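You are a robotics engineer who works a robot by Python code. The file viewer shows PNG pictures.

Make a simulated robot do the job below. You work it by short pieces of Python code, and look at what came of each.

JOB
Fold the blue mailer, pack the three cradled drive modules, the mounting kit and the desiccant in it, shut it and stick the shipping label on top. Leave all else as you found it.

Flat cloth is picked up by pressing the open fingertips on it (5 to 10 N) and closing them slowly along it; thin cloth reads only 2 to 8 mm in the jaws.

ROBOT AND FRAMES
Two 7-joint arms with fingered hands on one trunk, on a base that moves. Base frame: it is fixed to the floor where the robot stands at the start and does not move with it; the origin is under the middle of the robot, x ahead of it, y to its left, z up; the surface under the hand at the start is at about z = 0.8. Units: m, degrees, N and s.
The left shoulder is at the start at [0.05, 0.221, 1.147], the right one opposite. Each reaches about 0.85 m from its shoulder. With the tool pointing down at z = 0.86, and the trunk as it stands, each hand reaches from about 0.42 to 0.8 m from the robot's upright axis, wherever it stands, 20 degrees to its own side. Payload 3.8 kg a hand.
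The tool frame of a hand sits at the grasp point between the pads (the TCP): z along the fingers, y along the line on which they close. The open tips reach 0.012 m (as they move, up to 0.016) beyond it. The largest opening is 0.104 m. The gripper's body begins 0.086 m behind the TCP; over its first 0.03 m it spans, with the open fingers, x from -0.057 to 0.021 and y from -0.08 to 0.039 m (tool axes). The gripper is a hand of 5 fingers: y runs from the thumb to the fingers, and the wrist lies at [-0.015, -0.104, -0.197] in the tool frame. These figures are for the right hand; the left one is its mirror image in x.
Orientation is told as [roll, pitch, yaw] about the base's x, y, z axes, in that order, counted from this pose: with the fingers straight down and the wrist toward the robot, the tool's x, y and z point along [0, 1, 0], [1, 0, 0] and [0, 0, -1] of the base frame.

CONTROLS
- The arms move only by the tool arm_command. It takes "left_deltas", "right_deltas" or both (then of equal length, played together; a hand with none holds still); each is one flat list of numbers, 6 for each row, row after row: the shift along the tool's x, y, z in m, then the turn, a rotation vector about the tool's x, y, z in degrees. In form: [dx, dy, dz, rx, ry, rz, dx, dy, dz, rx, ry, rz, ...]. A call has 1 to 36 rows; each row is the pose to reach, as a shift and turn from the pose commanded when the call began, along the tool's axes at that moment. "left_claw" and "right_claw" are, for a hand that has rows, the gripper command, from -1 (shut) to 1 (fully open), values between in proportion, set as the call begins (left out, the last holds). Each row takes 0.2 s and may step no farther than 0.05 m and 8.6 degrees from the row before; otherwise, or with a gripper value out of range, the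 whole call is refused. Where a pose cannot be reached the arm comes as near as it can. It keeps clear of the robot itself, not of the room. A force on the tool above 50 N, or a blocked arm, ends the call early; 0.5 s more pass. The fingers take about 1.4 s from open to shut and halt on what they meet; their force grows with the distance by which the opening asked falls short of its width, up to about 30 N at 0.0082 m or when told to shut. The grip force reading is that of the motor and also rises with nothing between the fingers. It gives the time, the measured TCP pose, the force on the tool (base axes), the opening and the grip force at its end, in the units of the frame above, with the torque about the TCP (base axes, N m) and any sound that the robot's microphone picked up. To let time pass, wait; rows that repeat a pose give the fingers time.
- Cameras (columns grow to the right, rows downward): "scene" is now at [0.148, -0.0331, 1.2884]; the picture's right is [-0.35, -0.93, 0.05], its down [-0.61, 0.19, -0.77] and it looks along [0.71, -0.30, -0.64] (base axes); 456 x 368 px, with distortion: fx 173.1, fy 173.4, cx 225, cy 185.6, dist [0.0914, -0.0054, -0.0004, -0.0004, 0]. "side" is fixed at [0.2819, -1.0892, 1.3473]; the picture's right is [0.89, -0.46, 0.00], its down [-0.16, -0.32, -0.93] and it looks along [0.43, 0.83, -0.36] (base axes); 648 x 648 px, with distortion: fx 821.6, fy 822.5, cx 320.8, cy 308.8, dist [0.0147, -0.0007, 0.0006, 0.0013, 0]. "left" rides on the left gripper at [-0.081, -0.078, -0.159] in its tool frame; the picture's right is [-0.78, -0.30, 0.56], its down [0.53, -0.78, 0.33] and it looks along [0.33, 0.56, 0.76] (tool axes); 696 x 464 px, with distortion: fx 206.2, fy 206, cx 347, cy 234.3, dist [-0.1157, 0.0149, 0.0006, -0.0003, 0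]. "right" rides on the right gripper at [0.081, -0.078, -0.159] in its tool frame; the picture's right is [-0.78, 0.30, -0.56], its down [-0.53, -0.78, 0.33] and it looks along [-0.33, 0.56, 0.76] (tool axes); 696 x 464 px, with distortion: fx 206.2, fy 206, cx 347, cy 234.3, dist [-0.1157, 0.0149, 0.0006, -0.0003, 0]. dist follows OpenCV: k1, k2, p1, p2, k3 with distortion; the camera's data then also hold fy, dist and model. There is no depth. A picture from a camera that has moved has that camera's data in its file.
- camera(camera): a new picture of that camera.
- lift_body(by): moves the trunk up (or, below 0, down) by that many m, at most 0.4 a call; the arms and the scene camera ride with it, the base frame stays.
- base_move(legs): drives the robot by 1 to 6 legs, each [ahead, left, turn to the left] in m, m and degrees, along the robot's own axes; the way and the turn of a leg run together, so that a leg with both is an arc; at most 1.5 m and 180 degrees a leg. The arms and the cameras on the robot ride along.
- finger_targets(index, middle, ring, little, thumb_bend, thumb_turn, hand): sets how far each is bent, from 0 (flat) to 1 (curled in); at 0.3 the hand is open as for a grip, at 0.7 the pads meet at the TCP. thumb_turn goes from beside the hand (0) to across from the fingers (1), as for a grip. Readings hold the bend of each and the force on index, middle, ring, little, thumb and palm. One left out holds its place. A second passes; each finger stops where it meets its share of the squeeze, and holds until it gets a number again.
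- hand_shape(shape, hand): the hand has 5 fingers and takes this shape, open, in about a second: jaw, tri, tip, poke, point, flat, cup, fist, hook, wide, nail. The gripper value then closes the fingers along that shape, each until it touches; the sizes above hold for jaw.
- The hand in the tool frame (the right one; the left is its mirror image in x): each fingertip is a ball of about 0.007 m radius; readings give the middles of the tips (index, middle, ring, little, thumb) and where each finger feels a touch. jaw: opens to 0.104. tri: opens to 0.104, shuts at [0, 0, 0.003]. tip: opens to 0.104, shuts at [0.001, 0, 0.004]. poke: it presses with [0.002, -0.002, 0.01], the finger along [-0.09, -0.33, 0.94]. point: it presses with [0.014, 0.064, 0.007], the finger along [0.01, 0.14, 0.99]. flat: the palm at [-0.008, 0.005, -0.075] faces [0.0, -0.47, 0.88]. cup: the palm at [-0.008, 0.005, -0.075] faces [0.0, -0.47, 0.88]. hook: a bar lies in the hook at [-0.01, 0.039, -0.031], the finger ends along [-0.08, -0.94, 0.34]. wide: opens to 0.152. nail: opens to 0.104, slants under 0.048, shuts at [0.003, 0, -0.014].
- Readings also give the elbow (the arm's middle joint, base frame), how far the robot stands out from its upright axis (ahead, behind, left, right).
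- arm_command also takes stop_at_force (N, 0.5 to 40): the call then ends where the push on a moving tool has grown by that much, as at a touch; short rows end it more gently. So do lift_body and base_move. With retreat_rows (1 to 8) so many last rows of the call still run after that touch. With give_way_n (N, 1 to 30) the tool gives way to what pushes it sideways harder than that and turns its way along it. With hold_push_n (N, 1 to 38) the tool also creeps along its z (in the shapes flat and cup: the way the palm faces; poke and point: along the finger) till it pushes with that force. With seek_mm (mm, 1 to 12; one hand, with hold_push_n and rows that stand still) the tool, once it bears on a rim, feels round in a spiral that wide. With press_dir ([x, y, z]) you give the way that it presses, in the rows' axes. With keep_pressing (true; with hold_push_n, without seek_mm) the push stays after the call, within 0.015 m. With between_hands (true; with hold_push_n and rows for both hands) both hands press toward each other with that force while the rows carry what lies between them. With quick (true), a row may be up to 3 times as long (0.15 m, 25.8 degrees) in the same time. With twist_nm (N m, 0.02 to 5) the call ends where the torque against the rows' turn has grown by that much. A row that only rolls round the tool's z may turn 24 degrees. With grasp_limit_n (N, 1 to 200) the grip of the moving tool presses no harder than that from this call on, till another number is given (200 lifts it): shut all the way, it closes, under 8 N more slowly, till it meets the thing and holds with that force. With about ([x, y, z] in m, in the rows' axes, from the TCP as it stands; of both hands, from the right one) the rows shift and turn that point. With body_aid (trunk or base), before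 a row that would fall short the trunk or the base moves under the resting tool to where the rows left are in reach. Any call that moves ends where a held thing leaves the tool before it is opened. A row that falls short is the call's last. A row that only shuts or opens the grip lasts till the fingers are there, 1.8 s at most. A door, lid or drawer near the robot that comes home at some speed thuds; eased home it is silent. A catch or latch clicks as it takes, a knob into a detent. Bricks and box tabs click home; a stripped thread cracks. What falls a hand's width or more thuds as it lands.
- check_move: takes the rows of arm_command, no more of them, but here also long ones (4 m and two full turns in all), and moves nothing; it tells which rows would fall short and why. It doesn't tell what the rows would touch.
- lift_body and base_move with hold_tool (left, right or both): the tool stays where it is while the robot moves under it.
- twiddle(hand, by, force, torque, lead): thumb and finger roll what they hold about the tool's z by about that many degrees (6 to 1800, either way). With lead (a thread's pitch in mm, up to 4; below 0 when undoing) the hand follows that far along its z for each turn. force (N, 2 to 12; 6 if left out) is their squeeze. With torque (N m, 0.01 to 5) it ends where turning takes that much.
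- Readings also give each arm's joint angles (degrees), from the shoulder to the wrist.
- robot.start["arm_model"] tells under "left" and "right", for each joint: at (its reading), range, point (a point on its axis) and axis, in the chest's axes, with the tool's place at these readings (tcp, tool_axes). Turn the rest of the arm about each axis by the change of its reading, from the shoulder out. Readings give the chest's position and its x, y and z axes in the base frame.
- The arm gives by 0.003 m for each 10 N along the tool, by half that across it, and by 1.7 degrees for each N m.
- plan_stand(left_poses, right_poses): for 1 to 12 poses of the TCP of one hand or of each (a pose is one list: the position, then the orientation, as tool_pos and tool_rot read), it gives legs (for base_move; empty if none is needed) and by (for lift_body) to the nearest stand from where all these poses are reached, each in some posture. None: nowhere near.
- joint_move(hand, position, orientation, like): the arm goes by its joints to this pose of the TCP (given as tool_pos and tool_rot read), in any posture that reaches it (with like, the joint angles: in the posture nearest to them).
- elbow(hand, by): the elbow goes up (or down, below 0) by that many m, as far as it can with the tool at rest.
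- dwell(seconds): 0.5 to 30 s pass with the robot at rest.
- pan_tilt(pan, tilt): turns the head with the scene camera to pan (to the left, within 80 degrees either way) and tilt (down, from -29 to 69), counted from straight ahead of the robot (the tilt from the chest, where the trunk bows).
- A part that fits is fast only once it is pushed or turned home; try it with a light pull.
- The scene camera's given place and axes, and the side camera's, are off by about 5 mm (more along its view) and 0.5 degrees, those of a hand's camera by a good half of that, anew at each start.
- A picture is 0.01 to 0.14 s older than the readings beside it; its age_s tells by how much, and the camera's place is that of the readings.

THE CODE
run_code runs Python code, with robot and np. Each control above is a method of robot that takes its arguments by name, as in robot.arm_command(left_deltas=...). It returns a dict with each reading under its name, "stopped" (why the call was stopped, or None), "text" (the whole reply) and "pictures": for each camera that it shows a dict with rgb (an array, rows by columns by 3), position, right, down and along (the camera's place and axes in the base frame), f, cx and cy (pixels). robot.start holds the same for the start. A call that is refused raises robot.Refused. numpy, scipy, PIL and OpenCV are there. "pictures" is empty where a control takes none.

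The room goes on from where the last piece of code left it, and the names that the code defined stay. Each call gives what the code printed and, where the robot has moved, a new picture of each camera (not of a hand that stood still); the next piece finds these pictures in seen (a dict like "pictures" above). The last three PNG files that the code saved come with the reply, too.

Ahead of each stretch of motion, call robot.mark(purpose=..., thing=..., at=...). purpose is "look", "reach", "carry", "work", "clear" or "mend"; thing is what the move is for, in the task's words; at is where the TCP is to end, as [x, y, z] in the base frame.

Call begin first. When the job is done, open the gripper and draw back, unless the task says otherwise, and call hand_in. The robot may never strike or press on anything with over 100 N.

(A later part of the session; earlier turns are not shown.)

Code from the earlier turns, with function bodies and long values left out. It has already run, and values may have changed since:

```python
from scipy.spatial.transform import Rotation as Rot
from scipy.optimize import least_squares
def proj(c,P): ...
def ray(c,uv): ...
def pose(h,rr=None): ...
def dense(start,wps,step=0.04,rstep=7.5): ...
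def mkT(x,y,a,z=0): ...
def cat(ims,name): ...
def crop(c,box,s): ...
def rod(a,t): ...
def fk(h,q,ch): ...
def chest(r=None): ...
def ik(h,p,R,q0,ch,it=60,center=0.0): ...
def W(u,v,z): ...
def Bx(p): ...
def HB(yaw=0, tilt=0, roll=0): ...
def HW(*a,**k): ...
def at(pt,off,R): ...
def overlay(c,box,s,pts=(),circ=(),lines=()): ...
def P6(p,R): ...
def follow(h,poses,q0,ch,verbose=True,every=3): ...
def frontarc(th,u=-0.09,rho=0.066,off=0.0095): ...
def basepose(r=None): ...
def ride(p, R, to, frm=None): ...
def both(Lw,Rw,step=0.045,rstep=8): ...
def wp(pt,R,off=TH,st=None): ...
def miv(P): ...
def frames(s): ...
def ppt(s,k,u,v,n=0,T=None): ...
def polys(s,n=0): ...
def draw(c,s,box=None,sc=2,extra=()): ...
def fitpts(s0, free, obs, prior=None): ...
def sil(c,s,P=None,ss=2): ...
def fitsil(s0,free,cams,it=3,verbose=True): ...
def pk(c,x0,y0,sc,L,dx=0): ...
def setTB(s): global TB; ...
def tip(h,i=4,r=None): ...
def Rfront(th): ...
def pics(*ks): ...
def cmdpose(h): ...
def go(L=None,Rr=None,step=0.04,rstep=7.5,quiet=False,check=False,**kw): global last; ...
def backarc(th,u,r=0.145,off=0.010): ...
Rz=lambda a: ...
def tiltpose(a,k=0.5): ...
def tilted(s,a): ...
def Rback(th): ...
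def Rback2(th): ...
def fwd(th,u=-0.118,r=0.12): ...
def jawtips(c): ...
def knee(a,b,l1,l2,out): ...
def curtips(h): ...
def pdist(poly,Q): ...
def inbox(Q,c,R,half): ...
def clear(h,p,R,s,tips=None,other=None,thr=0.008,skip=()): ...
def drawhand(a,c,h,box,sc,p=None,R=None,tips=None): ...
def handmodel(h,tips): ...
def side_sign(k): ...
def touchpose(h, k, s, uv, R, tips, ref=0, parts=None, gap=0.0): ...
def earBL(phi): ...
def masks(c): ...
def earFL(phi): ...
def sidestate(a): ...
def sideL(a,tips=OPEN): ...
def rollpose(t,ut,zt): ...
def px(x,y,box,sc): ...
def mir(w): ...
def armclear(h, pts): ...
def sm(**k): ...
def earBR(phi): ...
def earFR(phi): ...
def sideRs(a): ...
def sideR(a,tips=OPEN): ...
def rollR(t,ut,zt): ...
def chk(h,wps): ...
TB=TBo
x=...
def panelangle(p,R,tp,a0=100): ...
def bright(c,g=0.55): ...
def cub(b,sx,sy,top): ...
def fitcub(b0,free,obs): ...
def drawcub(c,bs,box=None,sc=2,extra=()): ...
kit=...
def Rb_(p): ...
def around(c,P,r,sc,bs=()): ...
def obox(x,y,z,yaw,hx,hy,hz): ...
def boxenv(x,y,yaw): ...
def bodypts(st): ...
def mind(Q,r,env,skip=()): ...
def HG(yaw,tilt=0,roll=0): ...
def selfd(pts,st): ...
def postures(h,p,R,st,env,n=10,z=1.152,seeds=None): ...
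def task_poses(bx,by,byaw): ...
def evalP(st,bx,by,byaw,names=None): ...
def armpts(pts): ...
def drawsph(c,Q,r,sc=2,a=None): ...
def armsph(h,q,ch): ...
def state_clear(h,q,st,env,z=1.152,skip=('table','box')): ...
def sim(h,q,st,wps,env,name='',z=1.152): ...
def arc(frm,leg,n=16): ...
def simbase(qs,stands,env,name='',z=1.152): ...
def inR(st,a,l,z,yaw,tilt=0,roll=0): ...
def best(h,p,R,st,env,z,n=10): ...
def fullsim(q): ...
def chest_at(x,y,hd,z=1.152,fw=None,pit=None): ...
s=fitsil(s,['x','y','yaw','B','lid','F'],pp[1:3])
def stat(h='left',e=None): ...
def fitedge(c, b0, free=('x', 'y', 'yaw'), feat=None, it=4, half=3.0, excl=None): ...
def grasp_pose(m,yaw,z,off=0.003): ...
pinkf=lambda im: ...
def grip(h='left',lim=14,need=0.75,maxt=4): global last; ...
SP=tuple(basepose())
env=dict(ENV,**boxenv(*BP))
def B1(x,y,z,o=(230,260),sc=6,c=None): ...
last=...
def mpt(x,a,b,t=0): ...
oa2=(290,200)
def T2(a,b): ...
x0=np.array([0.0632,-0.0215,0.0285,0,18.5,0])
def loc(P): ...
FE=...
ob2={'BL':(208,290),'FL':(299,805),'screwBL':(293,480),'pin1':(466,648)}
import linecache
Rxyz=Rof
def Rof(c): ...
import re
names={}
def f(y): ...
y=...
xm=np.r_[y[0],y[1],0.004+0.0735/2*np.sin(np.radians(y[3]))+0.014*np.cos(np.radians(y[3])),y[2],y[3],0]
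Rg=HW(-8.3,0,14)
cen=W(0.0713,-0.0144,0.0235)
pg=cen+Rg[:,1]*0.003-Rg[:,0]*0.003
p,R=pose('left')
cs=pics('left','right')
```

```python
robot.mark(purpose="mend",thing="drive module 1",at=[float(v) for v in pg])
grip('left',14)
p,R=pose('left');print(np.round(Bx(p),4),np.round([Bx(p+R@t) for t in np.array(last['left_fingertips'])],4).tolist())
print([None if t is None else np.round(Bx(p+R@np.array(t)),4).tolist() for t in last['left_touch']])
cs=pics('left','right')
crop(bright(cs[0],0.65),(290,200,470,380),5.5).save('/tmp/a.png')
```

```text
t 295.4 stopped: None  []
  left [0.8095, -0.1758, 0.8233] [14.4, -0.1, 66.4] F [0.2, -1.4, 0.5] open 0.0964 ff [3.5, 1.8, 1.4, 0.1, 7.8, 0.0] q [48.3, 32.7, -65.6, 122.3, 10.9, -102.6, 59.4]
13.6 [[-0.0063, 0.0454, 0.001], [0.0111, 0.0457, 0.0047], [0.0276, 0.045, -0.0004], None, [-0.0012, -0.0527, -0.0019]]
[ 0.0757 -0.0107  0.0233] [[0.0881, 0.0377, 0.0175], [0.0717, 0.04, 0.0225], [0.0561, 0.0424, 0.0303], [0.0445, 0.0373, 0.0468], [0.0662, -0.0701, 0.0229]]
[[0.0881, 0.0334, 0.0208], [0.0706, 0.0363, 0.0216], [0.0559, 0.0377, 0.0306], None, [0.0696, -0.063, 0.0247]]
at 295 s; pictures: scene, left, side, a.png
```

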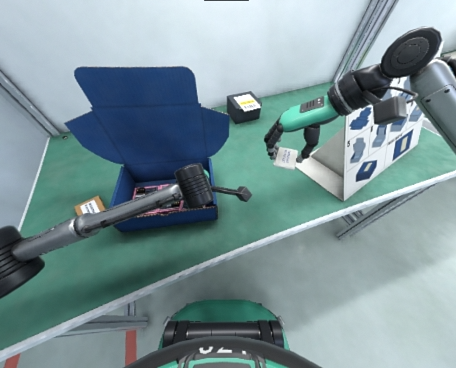

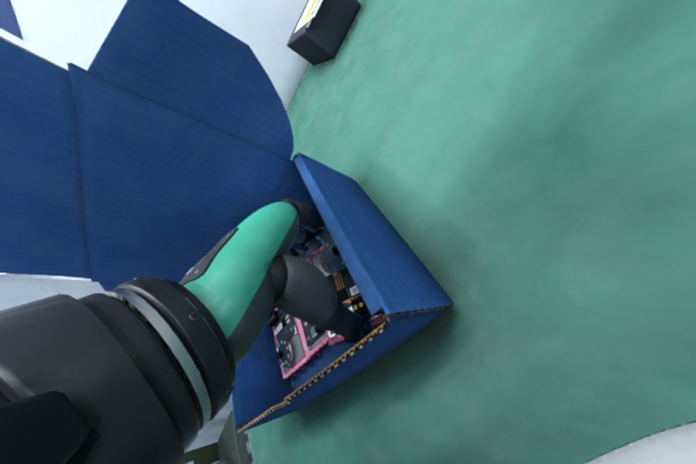

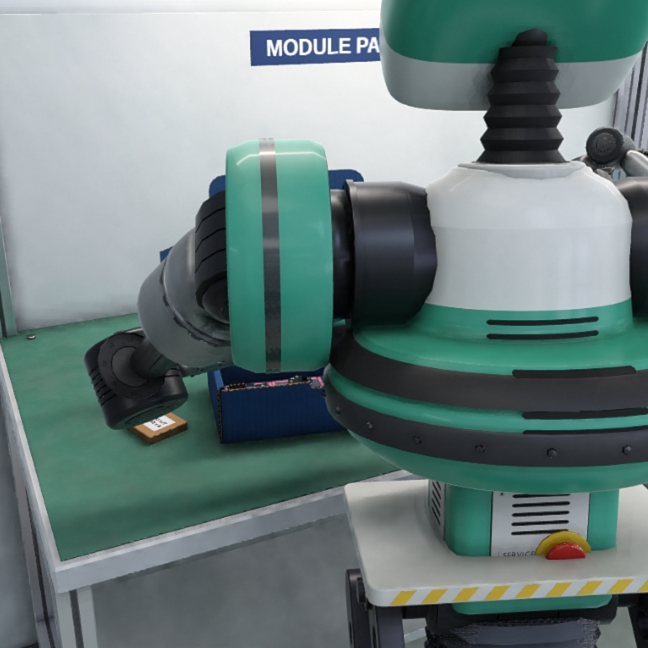

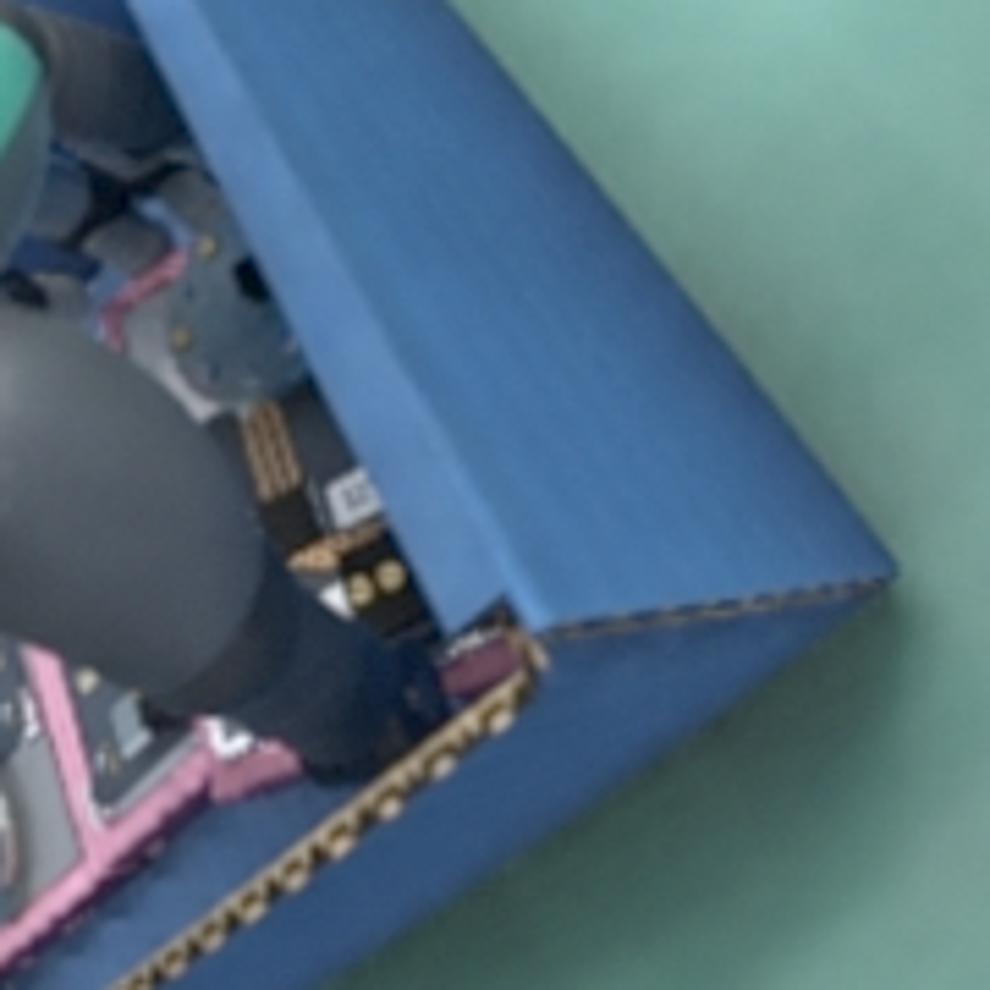

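```python
Rl1=HW(0,0,0)
robot.mark(purpose="mend",thing="drive module 1",at=[float(v) for v in W(0.081,0.005,0.038)])
p,R=cmdpose('left')
go(L=[(p,R),(p,R),(p+[0,0,0.008],R,0.004),(W(0.081,0.004,0.040),Rl1,0.004)],rstep=3)
p,R=pose('left');print(np.round(Bx(p),4),last['left_touch'])
cs=pics('left','right')
crop(bright(cs[0],0.7),(290,180,470,380),5).save('/tmp/a.png')
crop(bright(cs[1],0.7),(245,70,365,200),7.5).save('/tmp/b.png')
```

```text
t 297.9 stopped: None  []
  left [0.8184, -0.163, 0.8393] [-0.3, 0.2, 75.0] F [0.5, 0.3, -0.1] open 0.0958 ff [7.0, 3.7, 2.1, 0.0, 12.2, 0.1] q [44.5, 35.1, -56.5, 123.9, 16.1, -97.0, 68.6]
[0.0809 0.004  0.0393] [[-0.0059, 0.0455, 0.0019], [0.0109, 0.0458, 0.0043], [0.0276, 0.0448, 0.0005], None, [-0.0005, -0.0534, 0.0]]
at 298 s; pictures: scene, left, side, a.png, b.png
```

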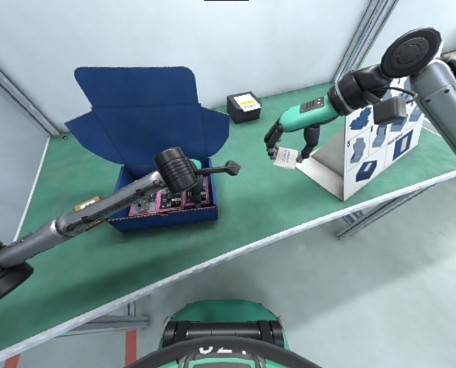

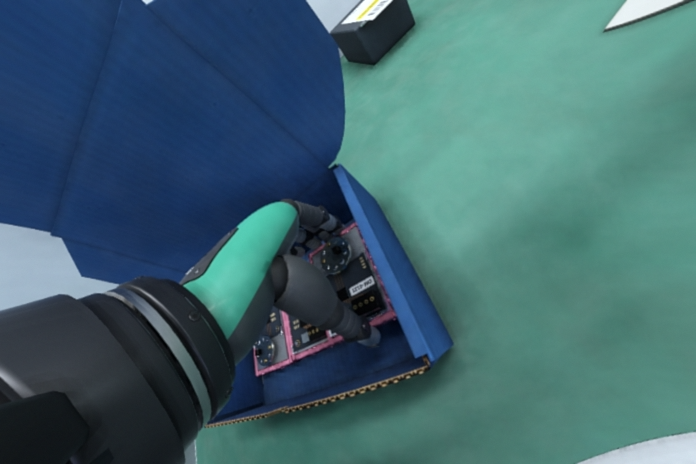

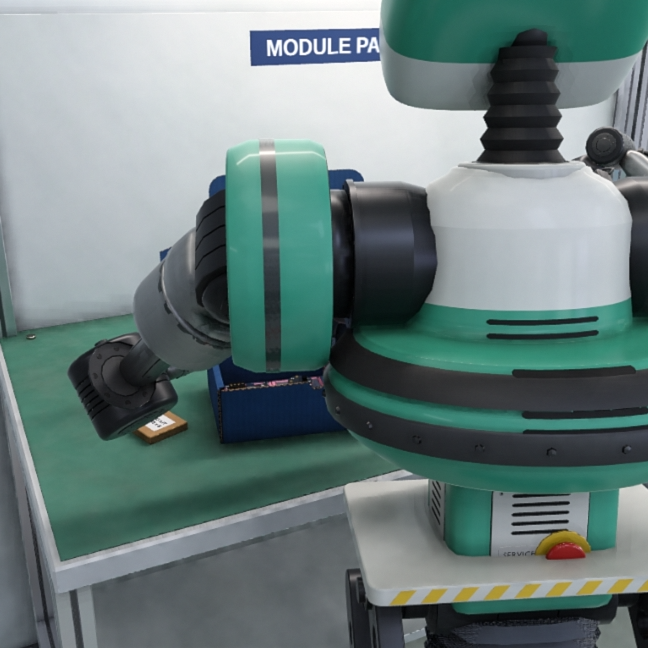

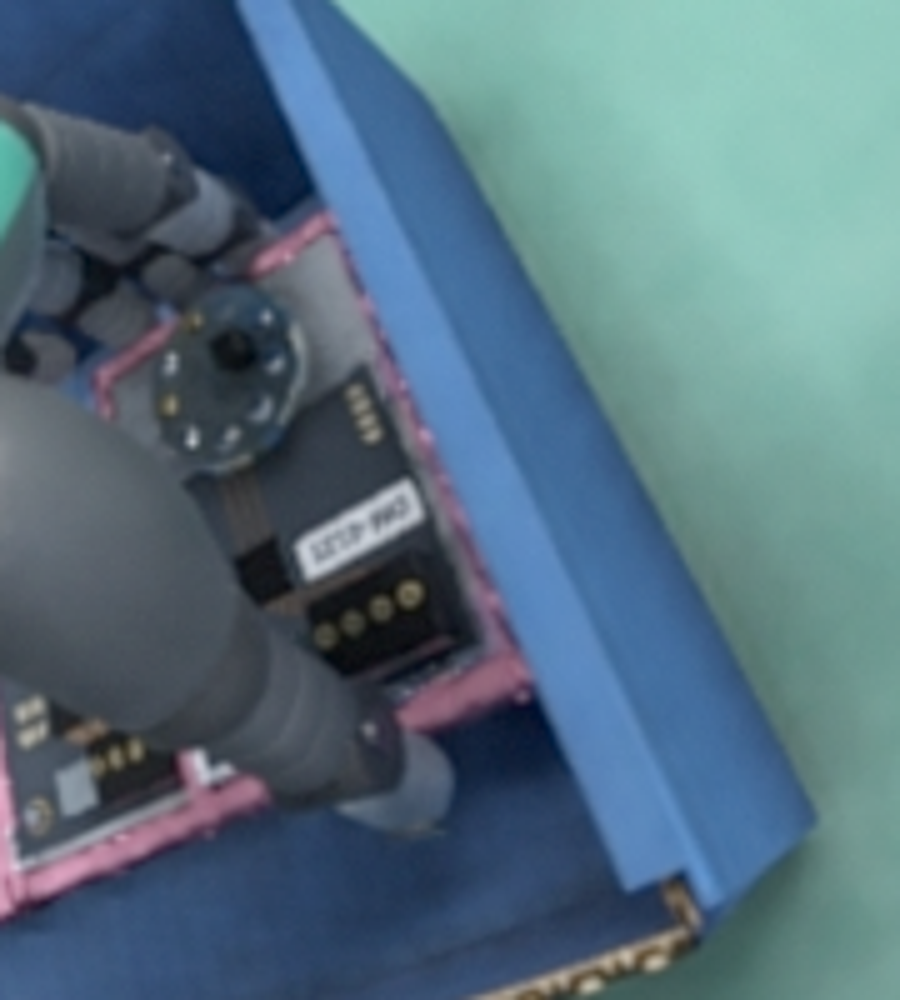

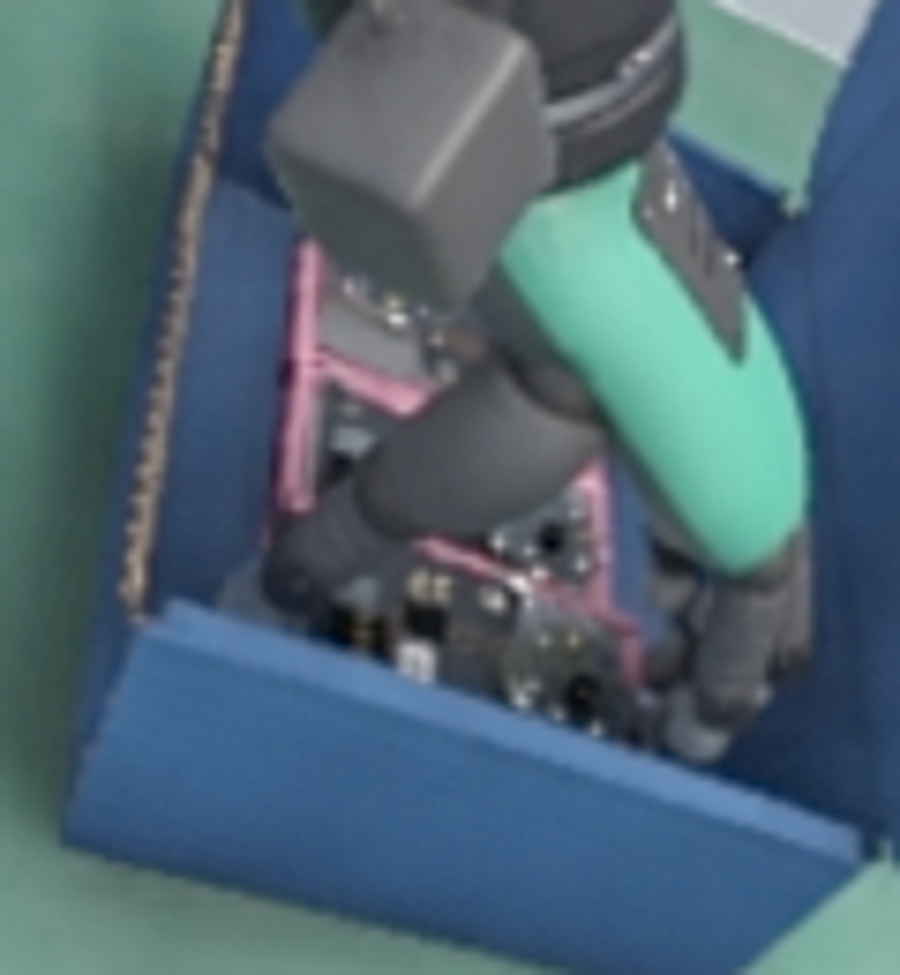

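```python
c=cs[0];p,R=pose('left')
# the same module seen on the mat in the same grip geometry gives the features' places on it
Rv=R@np.diag([-1,1,-1])@Rot.from_euler('z',1.1,degrees=True).as_matrix();pv=p+R@np.array([0.0047,-0.0027,0.0005])
def onplane(c,uv,p0,Rm_,h):
    d=ray(c,uv);n=Rm_[:,2];t=((p0+n*h)-c['position'])@n/(d@n);return Rm_.T@(c['position']+t*d-p0)
ref={'iBR':((393,260),-0.001),'iFR':((545,592),-0.001),'pin1':((400,582),0.008),'pin4':((471,546),0.008),'shaft':((320,352),0.012),'FL':((297,725),0),'BL':((203,385),0),'lab':((372,510),0.001),'lab2':((476,490),0.001)}
now={'iBR':(335,232),'iFR':(487,650),'pin1':(326,636),'pin4':(410,594),'shaft':(232,348),'FL':(188,795),'BL':(93,375),'lab':(296,543),'lab2':(426,518)}
FM={k:onplane(c,px(*v[0],(260,160),4),pv,Rv,v[1]) for k,v in ref.items()};print({k:np.round(v,4).tolist() for k,v in FM.items()})
def f(x): return np.r_[np.concatenate([proj(c,W(*(x[:3]+Rxyz(x)@FM[k])))[0]-np.array(px(*v,(290,180),5)) for k,v in now.items()]),x[5]*0.2]
o=least_squares(f,[0.078,0,0.04,0,0,0],x_scale=[.001,.001,.001,1,1,1]);xm=o.x;print(np.round(xm,4),np.round(o.fun,1))
for k in [(-1,-1),(-1,1),(1,1),(1,-1)]: print(k,np.round(Bx(mpt(xm,*k)),4),np.round(Bx(mpt(xm,*k,0.014)),4))
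o_=(290,180)
print('wall top inner',B1(624,890,0.083,o_,5,c),B1(240,3,0.083,o_,5,c),'m2 FL',B1(15,885,0.017,o_,5,c),'m2 front',B1(200,810,0.017,o_,5,c),'m2 pin1',B1(100,765,0.025,o_,5,c))
```

```text
{'iBR': [0.0324, 0.0445, -0.001], 'iFR': [0.0325, -0.0434, -0.001], 'pin1': [0.0079, -0.0304, 0.008], 'pin4': [0.0254, -0.0309, 0.008], 'shaft': [0.0108, 0.0252, 0.012], 'FL': [-0.0325, -0.0455, 0.0], 'BL': [-0.0333, 0.0471, 0.0], 'lab': [0.0039, -0.0108, 0.001], 'lab2': [0.0285, -0.0189, 0.001]}
[ 0.0707  0.0041  0.0364 -1.2493  0.8562  0.2901] [-0.6  0.4  1.8  0.4 -0.8 -0.9 -0.1 -0.2  1.1 -0.6  0.6  0.1  0.1 -0.1 -0.7 -0.5 -1.4  1.2  0.1]
(-1, -1) [ 0.0329 -0.0438  0.0367] [ 0.0327 -0.0438  0.0227]
(-1, 1) [0.0351 0.0536 0.0372] [0.0349 0.0537 0.0232]
(1, 1) [0.1085 0.052  0.0361] [0.1083 0.0521 0.0221]
(1, -1) [ 0.1064 -0.0454  0.0356] [ 0.1062 -0.0454  0.0216]
wall top inner [ 0.1232 -0.077   0.083 ] [0.1222 0.0653 0.083 ] m2 FL [-0.0328 -0.0395  0.017 ] m2 front [ 0.0234 -0.0401  0.017 ] m2 pin1 [ 0.0068 -0.0251  0.025 ]
at 298 s; pictures: none, as the robot has not moved
```

```python
Rl1=HW(1.0,0,-0.5)
robot.mark(purpose="mend",thing="drive module 1",at=[float(v) for v in W(0.088,0.005,0.018)])
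go(L=[(W(0.0885,0.005,0.038),Rl1,0.005),(W(0.0885,0.005,0.0155),Rl1,0.004)],stop_at_force=3.5)
p,R=pose('left');print(np.round(Bx(p),4),last['left_touch'])
cs=pics('left','right','scene')
crop(bright(cs[0],0.7),(250,180,470,400),4.5).save('/tmp/a.png')
crop(bright(cs[1],0.7),(245,70,365,200),7.5).save('/tmp/b.png')
crop(bright(cs[2],0.7),(105,160,225,235),9).save('/tmp/c.png')
```

```text
t 299.9 stopped: None  []
  left [0.8267, -0.1634, 0.8162] [-0.2, -0.4, 75.6] F [-0.7, 0.8, 1.8] open 0.0959 ff [6.9, 3.5, 2.4, 0.1, 12.5, 0.0] q [43.0, 33.7, -58.7, 121.0, 12.5, -94.3, 69.9]
[0.089  0.0058 0.0162] [[-0.0058, 0.0449, 0.0029], [0.0109, 0.045, 0.0038], [0.0274, 0.0445, 0.0001], None, [-0.0009, -0.0531, -0.0004]]
at 300 s; pictures: scene, left, side, a.png, b.png, c.png
```

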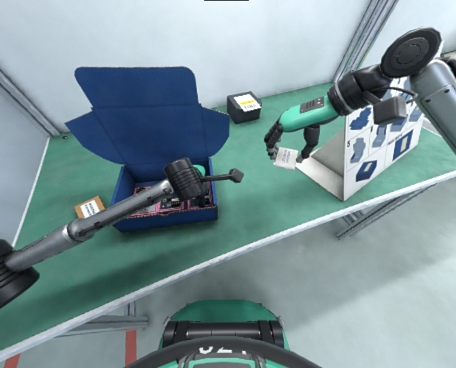

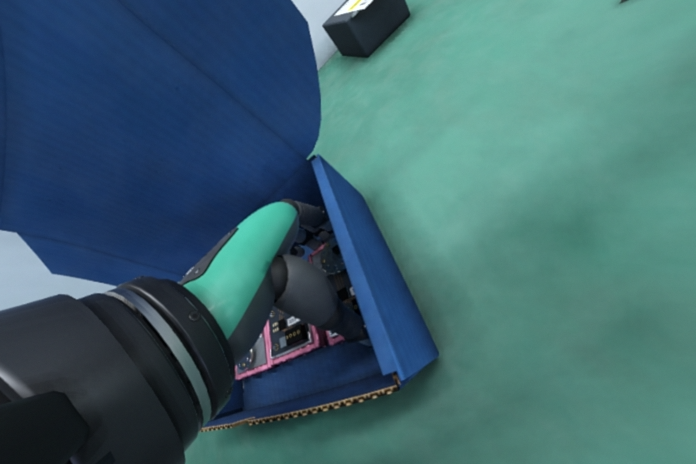

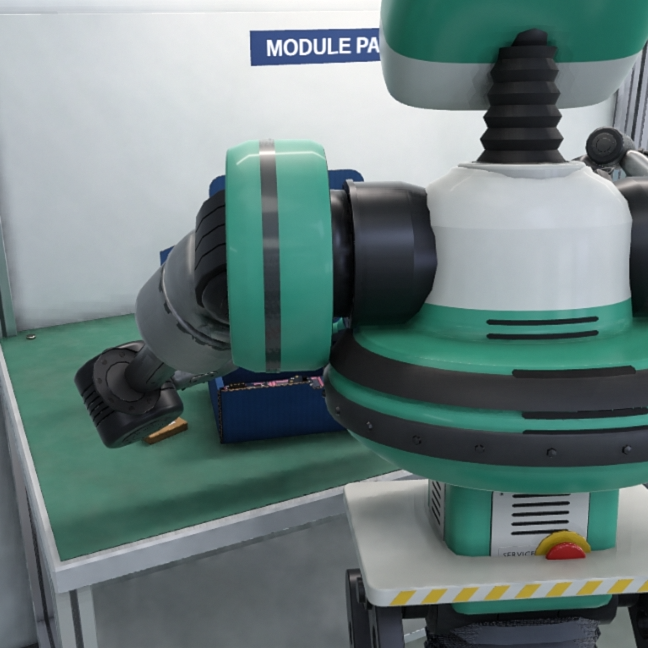

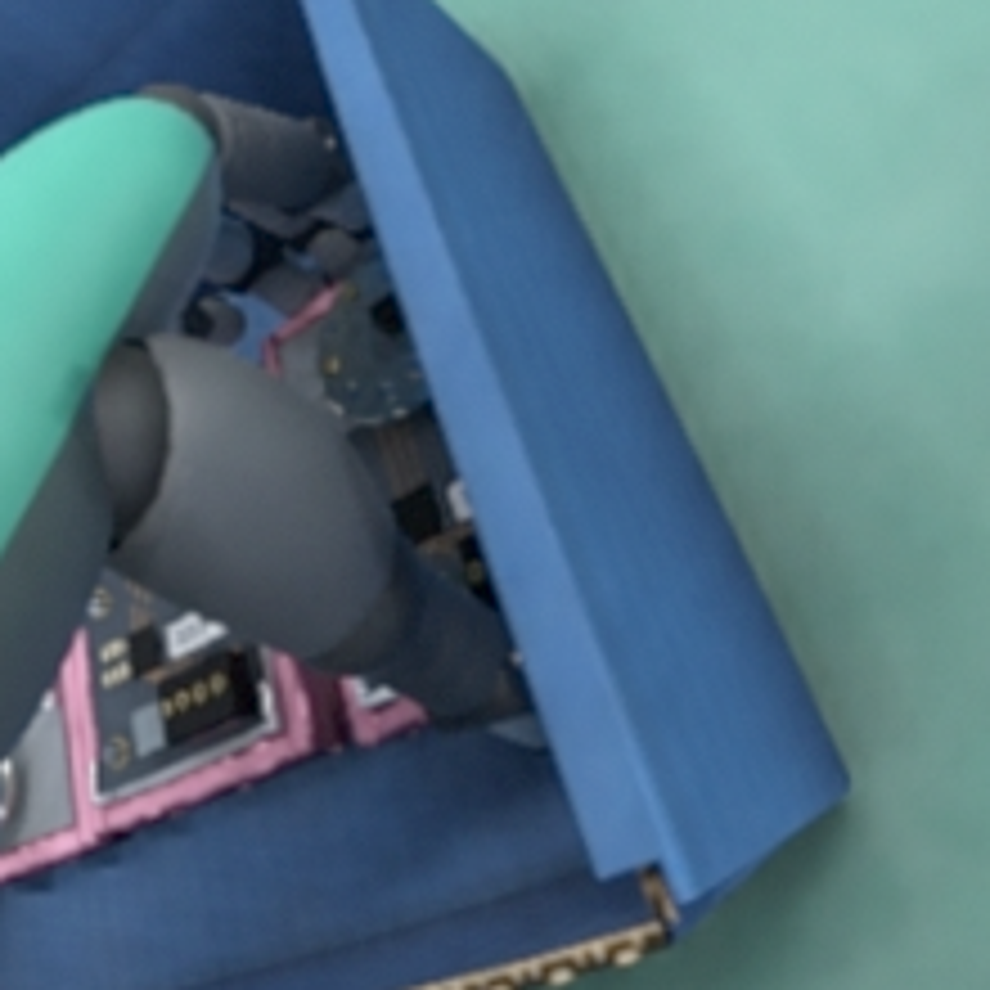

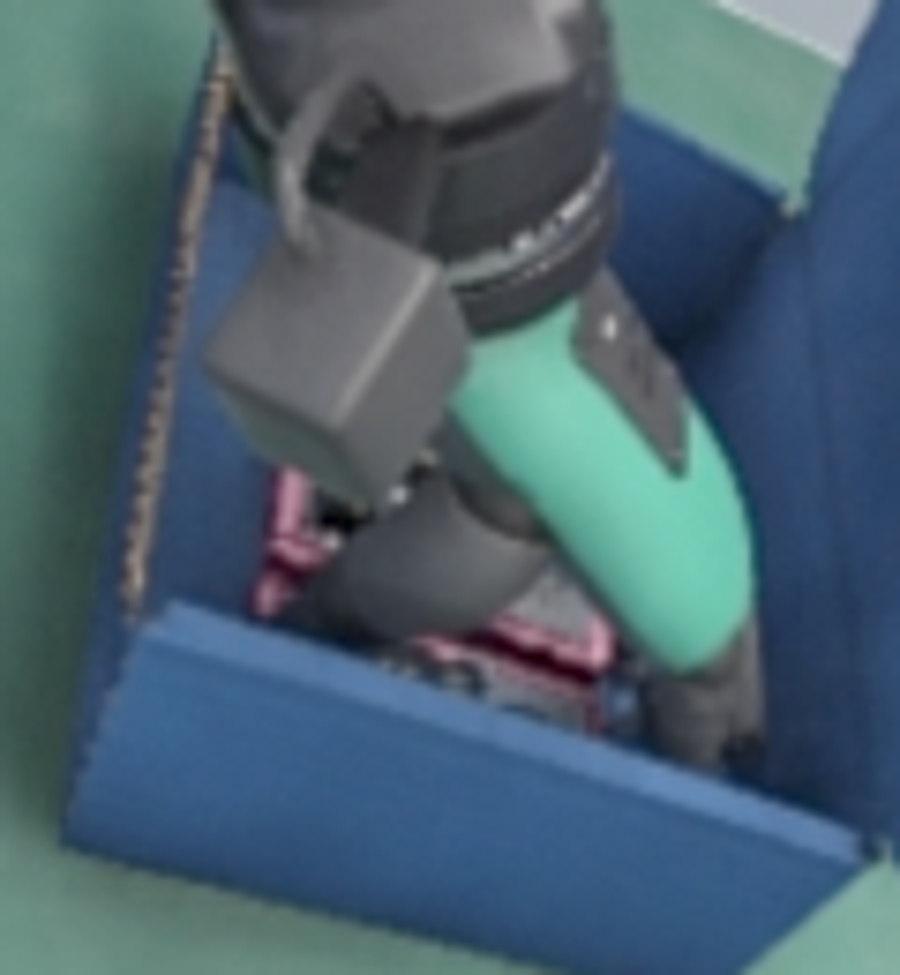

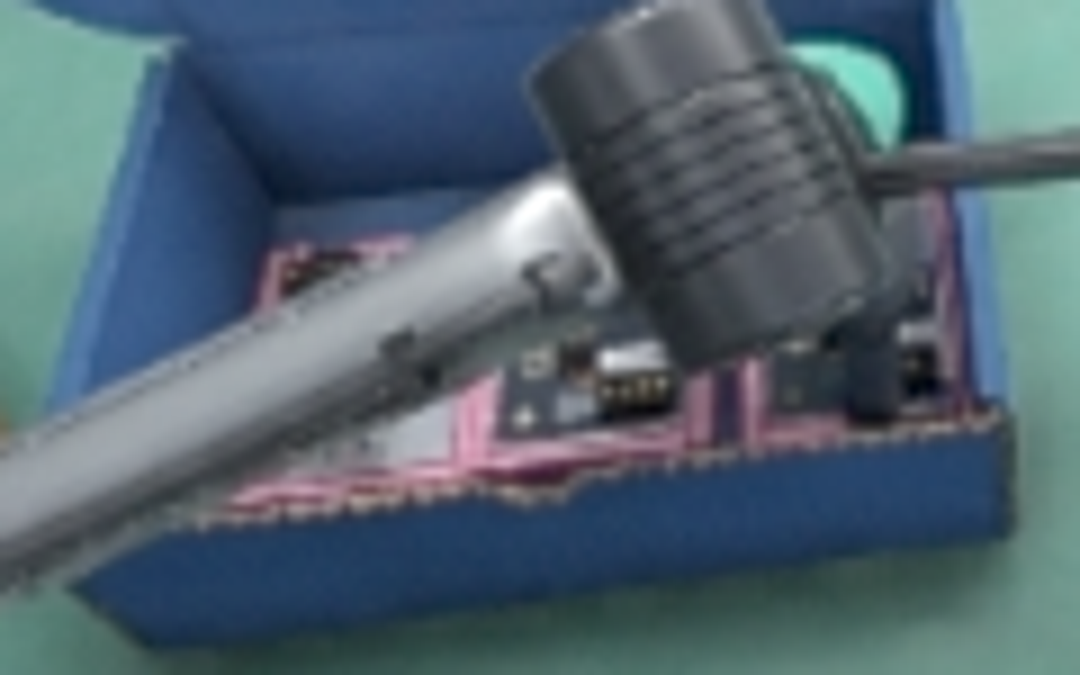

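```python
o_=(250,180);c=cs[0]
print('m2 FR top',B1(312,738,0.017,o_,4.5,c),'m1 FL top',B1(352,718,0.017,o_,4.5,c),'m1 BL top',B1(264,340,0.017,o_,4.5,c),'m2 right top further',B1(295,660,0.017,o_,4.5,c),'m1 left',B1(342,683,0.017,o_,4.5,c))
c=cs[2];o_=(105,160)
print('scene m2 right',B1(708,400,0.017,o_,9,c),'m1 left',B1(745,400,0.017,o_,9,c),'m1 right',B1(962,380,0.017,o_,9,c),'wall',B1(978,380,0.083,o_,9,c))
```

```text
m2 FR top [ 0.0386 -0.0425  0.017 ] m1 FL top [ 0.0497 -0.042   0.017 ] m1 BL top [0.0491 0.0481 0.017 ] m2 right top further [ 0.0386 -0.0265  0.017 ] m1 left [ 0.0492 -0.0349  0.017 ]
scene m2 right [ 0.0302 -0.0312  0.017 ] m1 left [ 0.0423 -0.0328  0.017 ] m1 right [ 0.1144 -0.0345  0.017 ] wall [ 0.1198 -0.0759  0.083 ]
at 300 s; pictures: none, as the robot has not moved
```

```python
robot.mark(purpose="mend",thing="drive module 1",at=[float(v) for v in W(0.081,0.005,0.016)])
p0=W(0.0805,0.0055,0.0160)
go(L=[(W(0.087,0.0055,0.019),Rl1),(W(0.0805,0.0055,0.019),Rl1,0.004),(p0,Rl1)])
p,R=pose('left');print(np.round(Bx(p),4))
c=pics('left')[0];crop(bright(c,0.7),(250,180,470,400),4.5).save('/tmp/a.png')
robot.mark(purpose="clear",thing="drive module 1",at=[float(v) for v in W(0.075,0.0,0.125)])
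go(L=[(p0,Rl1)]*5,left_claw=0.44)
c=pics('left')[0];crop(bright(c,0.7),(250,180,470,400),4.5).save('/tmp/b.png')
```

```text
t 300.9 stopped: None  []
  left [0.8184, -0.1619, 0.815] [-0.7, 0.3, 76.0] F [0.5, 0.8, 0.4] open 0.0954 ff [6.2, 3.8, 2.2, 0.0, 11.2, 0.0] q [42.1, 35.2, -57.4, 121.9, 13.8, -93.9, 69.8]
[0.0806 0.0051 0.015 ]
t 302.3 stopped: None  []
  left [0.8188, -0.1617, 0.8169] [-0.6, -0.1, 75.5] F [-0.3, -0.8, 0.6] open 0.1097 ff [0.0, 0.0, 0.0, 0.1, 0.0, 0.0] q [42.1, 35.5, -57.5, 122.1, 13.5, -93.4, 69.6]
at 302 s; pictures: scene, left, side, a.png, b.png
```

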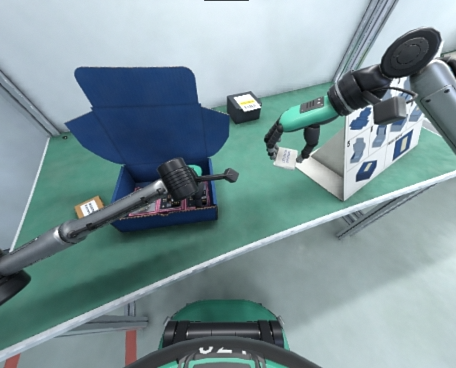

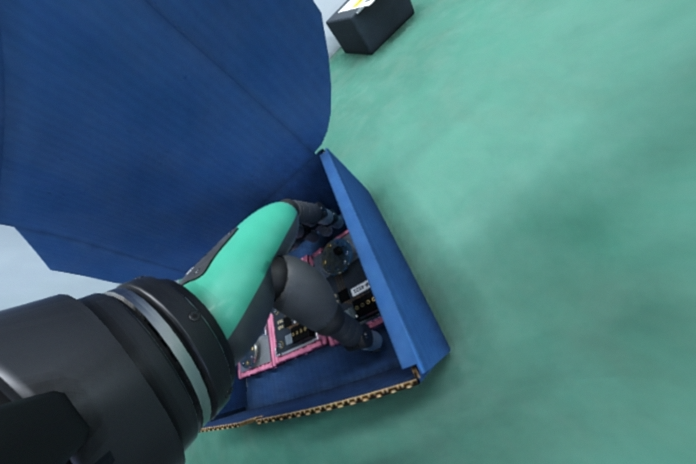

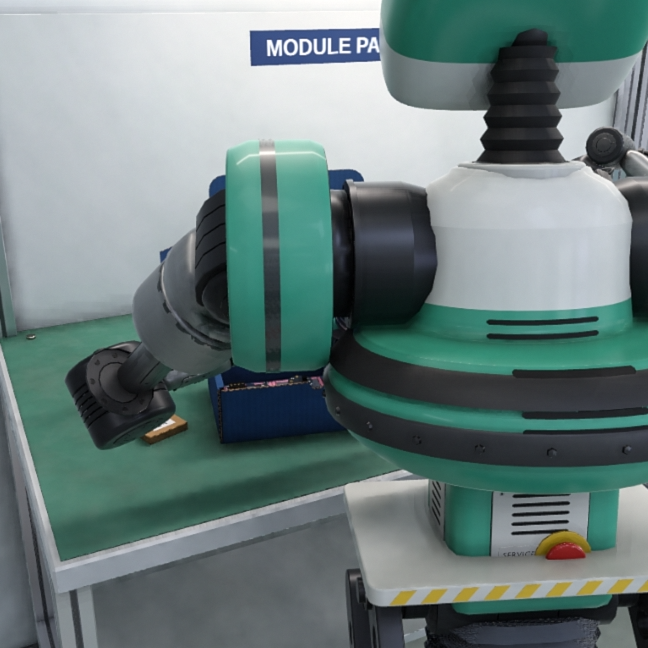

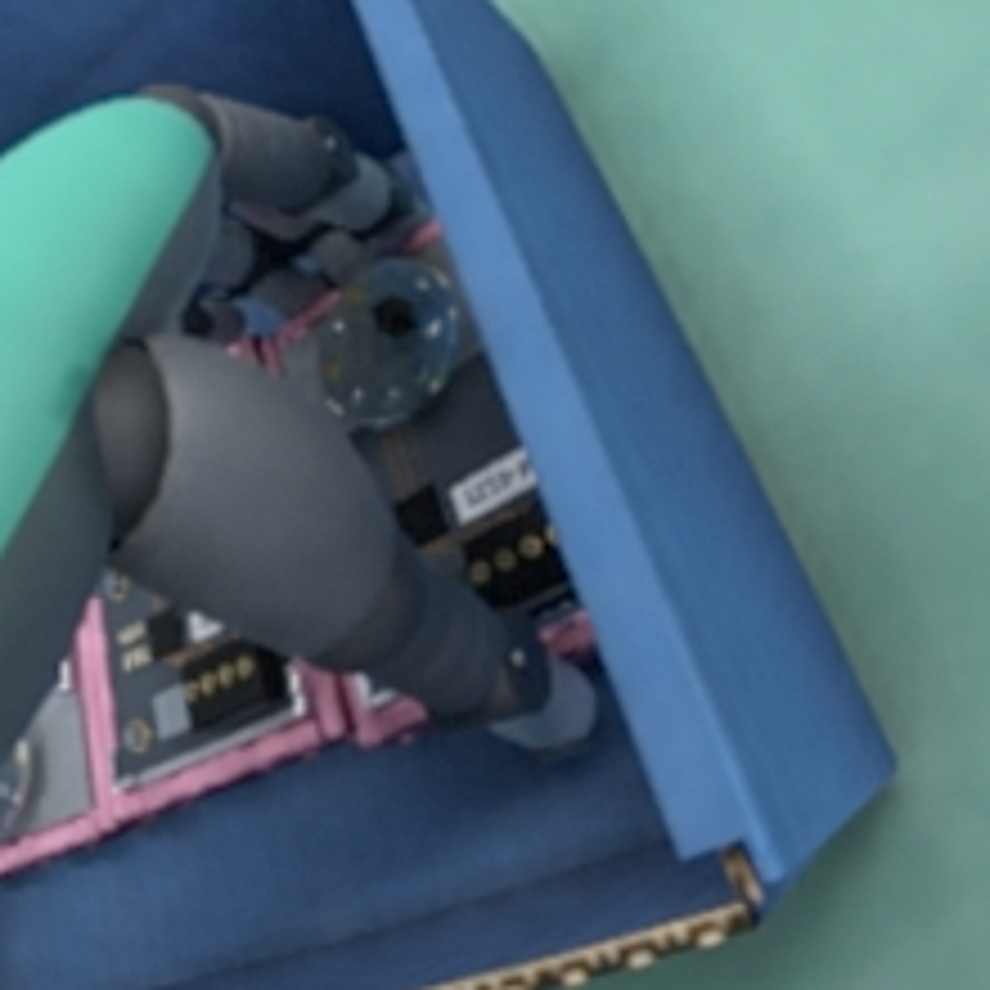

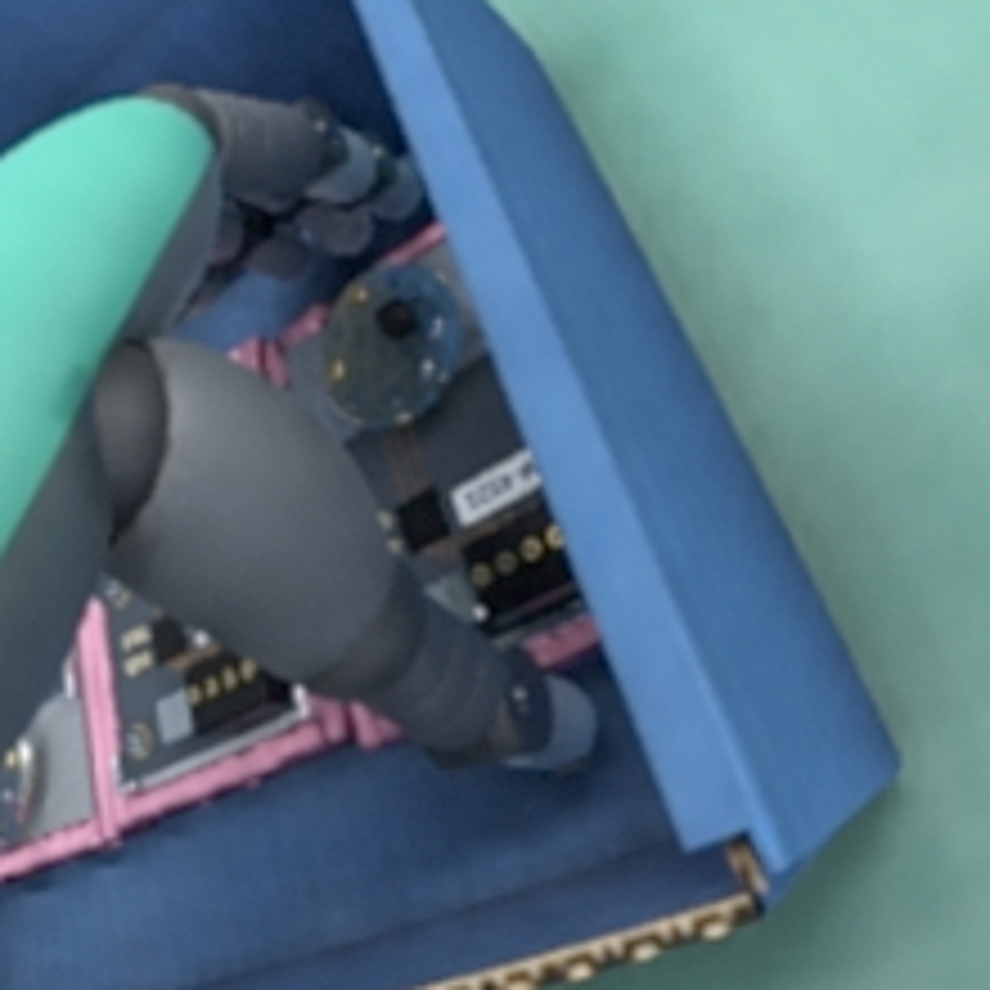

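```python
ql=np.array(last['left_joint angles'],float)
pk,Rk=grasp_pose(kit,105.9,0.8125,0.003);print(np.round(Bx(pk),3))
wl=[(W(0.080,0.005,0.04),Rl1,0.012),(W(0.07,-0.003,0.118),HW(0,-3),0.045),(W(-0.06,-0.008,0.122),HW(10,-10)),(W(-0.19,-0.012,0.118),HG(102,-8)),(pk+[0,0,0.065],Rk,0.03)]
q1=sim('left',ql,SP,wl,env,'to kit');q2=sim('left',q1,SP,[(pk,Rk)],env,'down')
for p,R in dense(cmdpose('left'),wl+[(pk,Rk)],0.03,5): 
    o=clear('left',p,R,s,thr=0.012)
    if o: print(np.round(Bx(p),3),o)
go(L=wl,check=True);print(chk('left',wl+[(pk,Rk)]))
```

```text
[-0.21  -0.015  0.012]
to kit [-13, 66, 12, 137, 32, -90, 74] elb [ 0.28 -0.39  1.03] err 0.0 dq 8 jm 7 (0.057, 'box', 'wr') (0.008, 'lid', 'middleP')
down [-14, 64, 3, 132, 22, -82, 77] elb [ 0.28 -0.4   1.02] err 0.0 dq 3 jm 8 (0.056, 'box', 'wr') (0.055, 'lid', 'indexP')
[0.08  0.005 0.028] [('B', 'middleP', 8)]
[0.08  0.005 0.04 ] [('B', 'middleP', 9), ('lid', 'middleP', 10)]
[-0.21  -0.015  0.012] [('table', 'middle', 2)]
CHECK 14 rows: every row is in reach
left fingertips at the last pose, as now bent (base frame): [[0.521, -0.046, 0.876], [0.504, -0.05, 0.874], [0.488, -0.054, 0.878], [0.475, -0.064, 0.896], [0.55, -0.167, 0.877]]
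every row is in reach
left fingertips at the last pose, as now bent (base frame): [[0.521, -0.046, 0.811], [0.504, -0.05, 0.809], [0.488, -0.054, 0.813], [0.475, -0.064, 0.831], [0.549, -0.167, 0.812]]
at 302 s; pictures: scene, side
```

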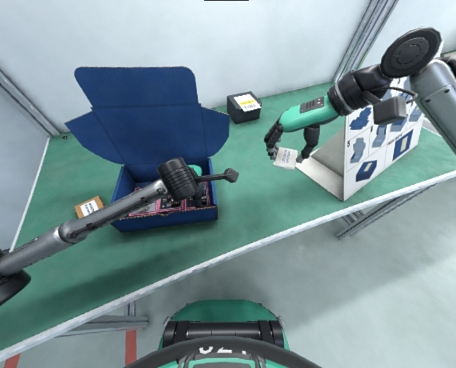

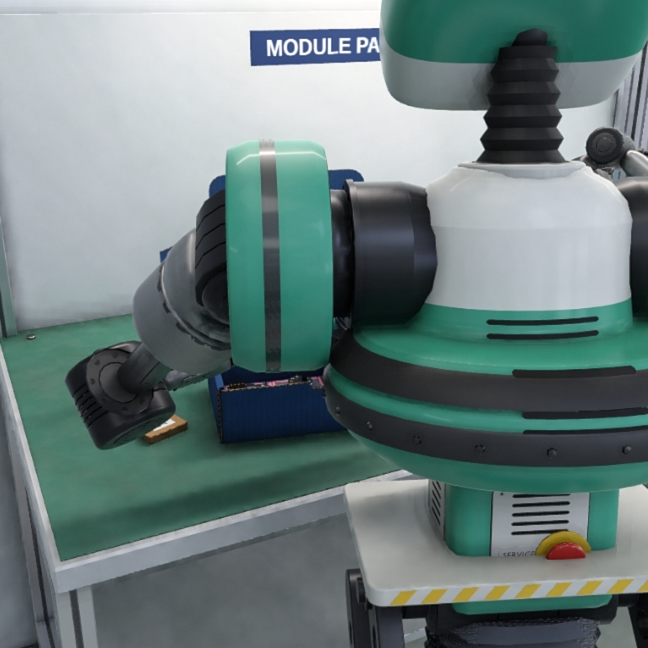

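```python
robot.mark(purpose="reach",thing="mounting kit",at=[float(v) for v in wl[-1][0]])
go(L=wl,step=0.04,rstep=7);stat('left')
cs=pics('left','right','scene')
kit=fitedge(cs[0],dict(kit),free=('x','y','yaw'),excl=lambda e:e[1]>325 and e[0]<385)
drawcub(cs[0],[kit],(300,210,460,370),6).save('/tmp/a.png')
crop(bright(cs[1],0.7),(245,70,365,200),7.5).save('/tmp/b.png')
crop(bright(cs[2],0.7),(105,160,225,235),9).save('/tmp/c.png')
```

```text
t 305.5 stopped: None  []
  left [0.5327, -0.1051, 0.8783] [0.0, 0.1, 105.8] F [0.1, 0.4, 0.4] open 0.1095 ff [0.1, 0.1, 0.0, 0.0, 0.0, 0.0] q [14.4, 102.7, -24.8, 138.1, 45.0, -69.3, 98.8]
  elbow [0.277, -0.3529, 1.1985] arm 0.114 box wr hand 0.054 lid indexP chest z 1.1493
{'x': 0.5256, 'y': -0.1032, 'yaw': 106.7864, 'L': 0.089, 'W': 0.0589, 'H': 0.0103} n 75 rms 0.29
at 306 s; pictures: scene, left, side, a.png, b.png, c.png
```

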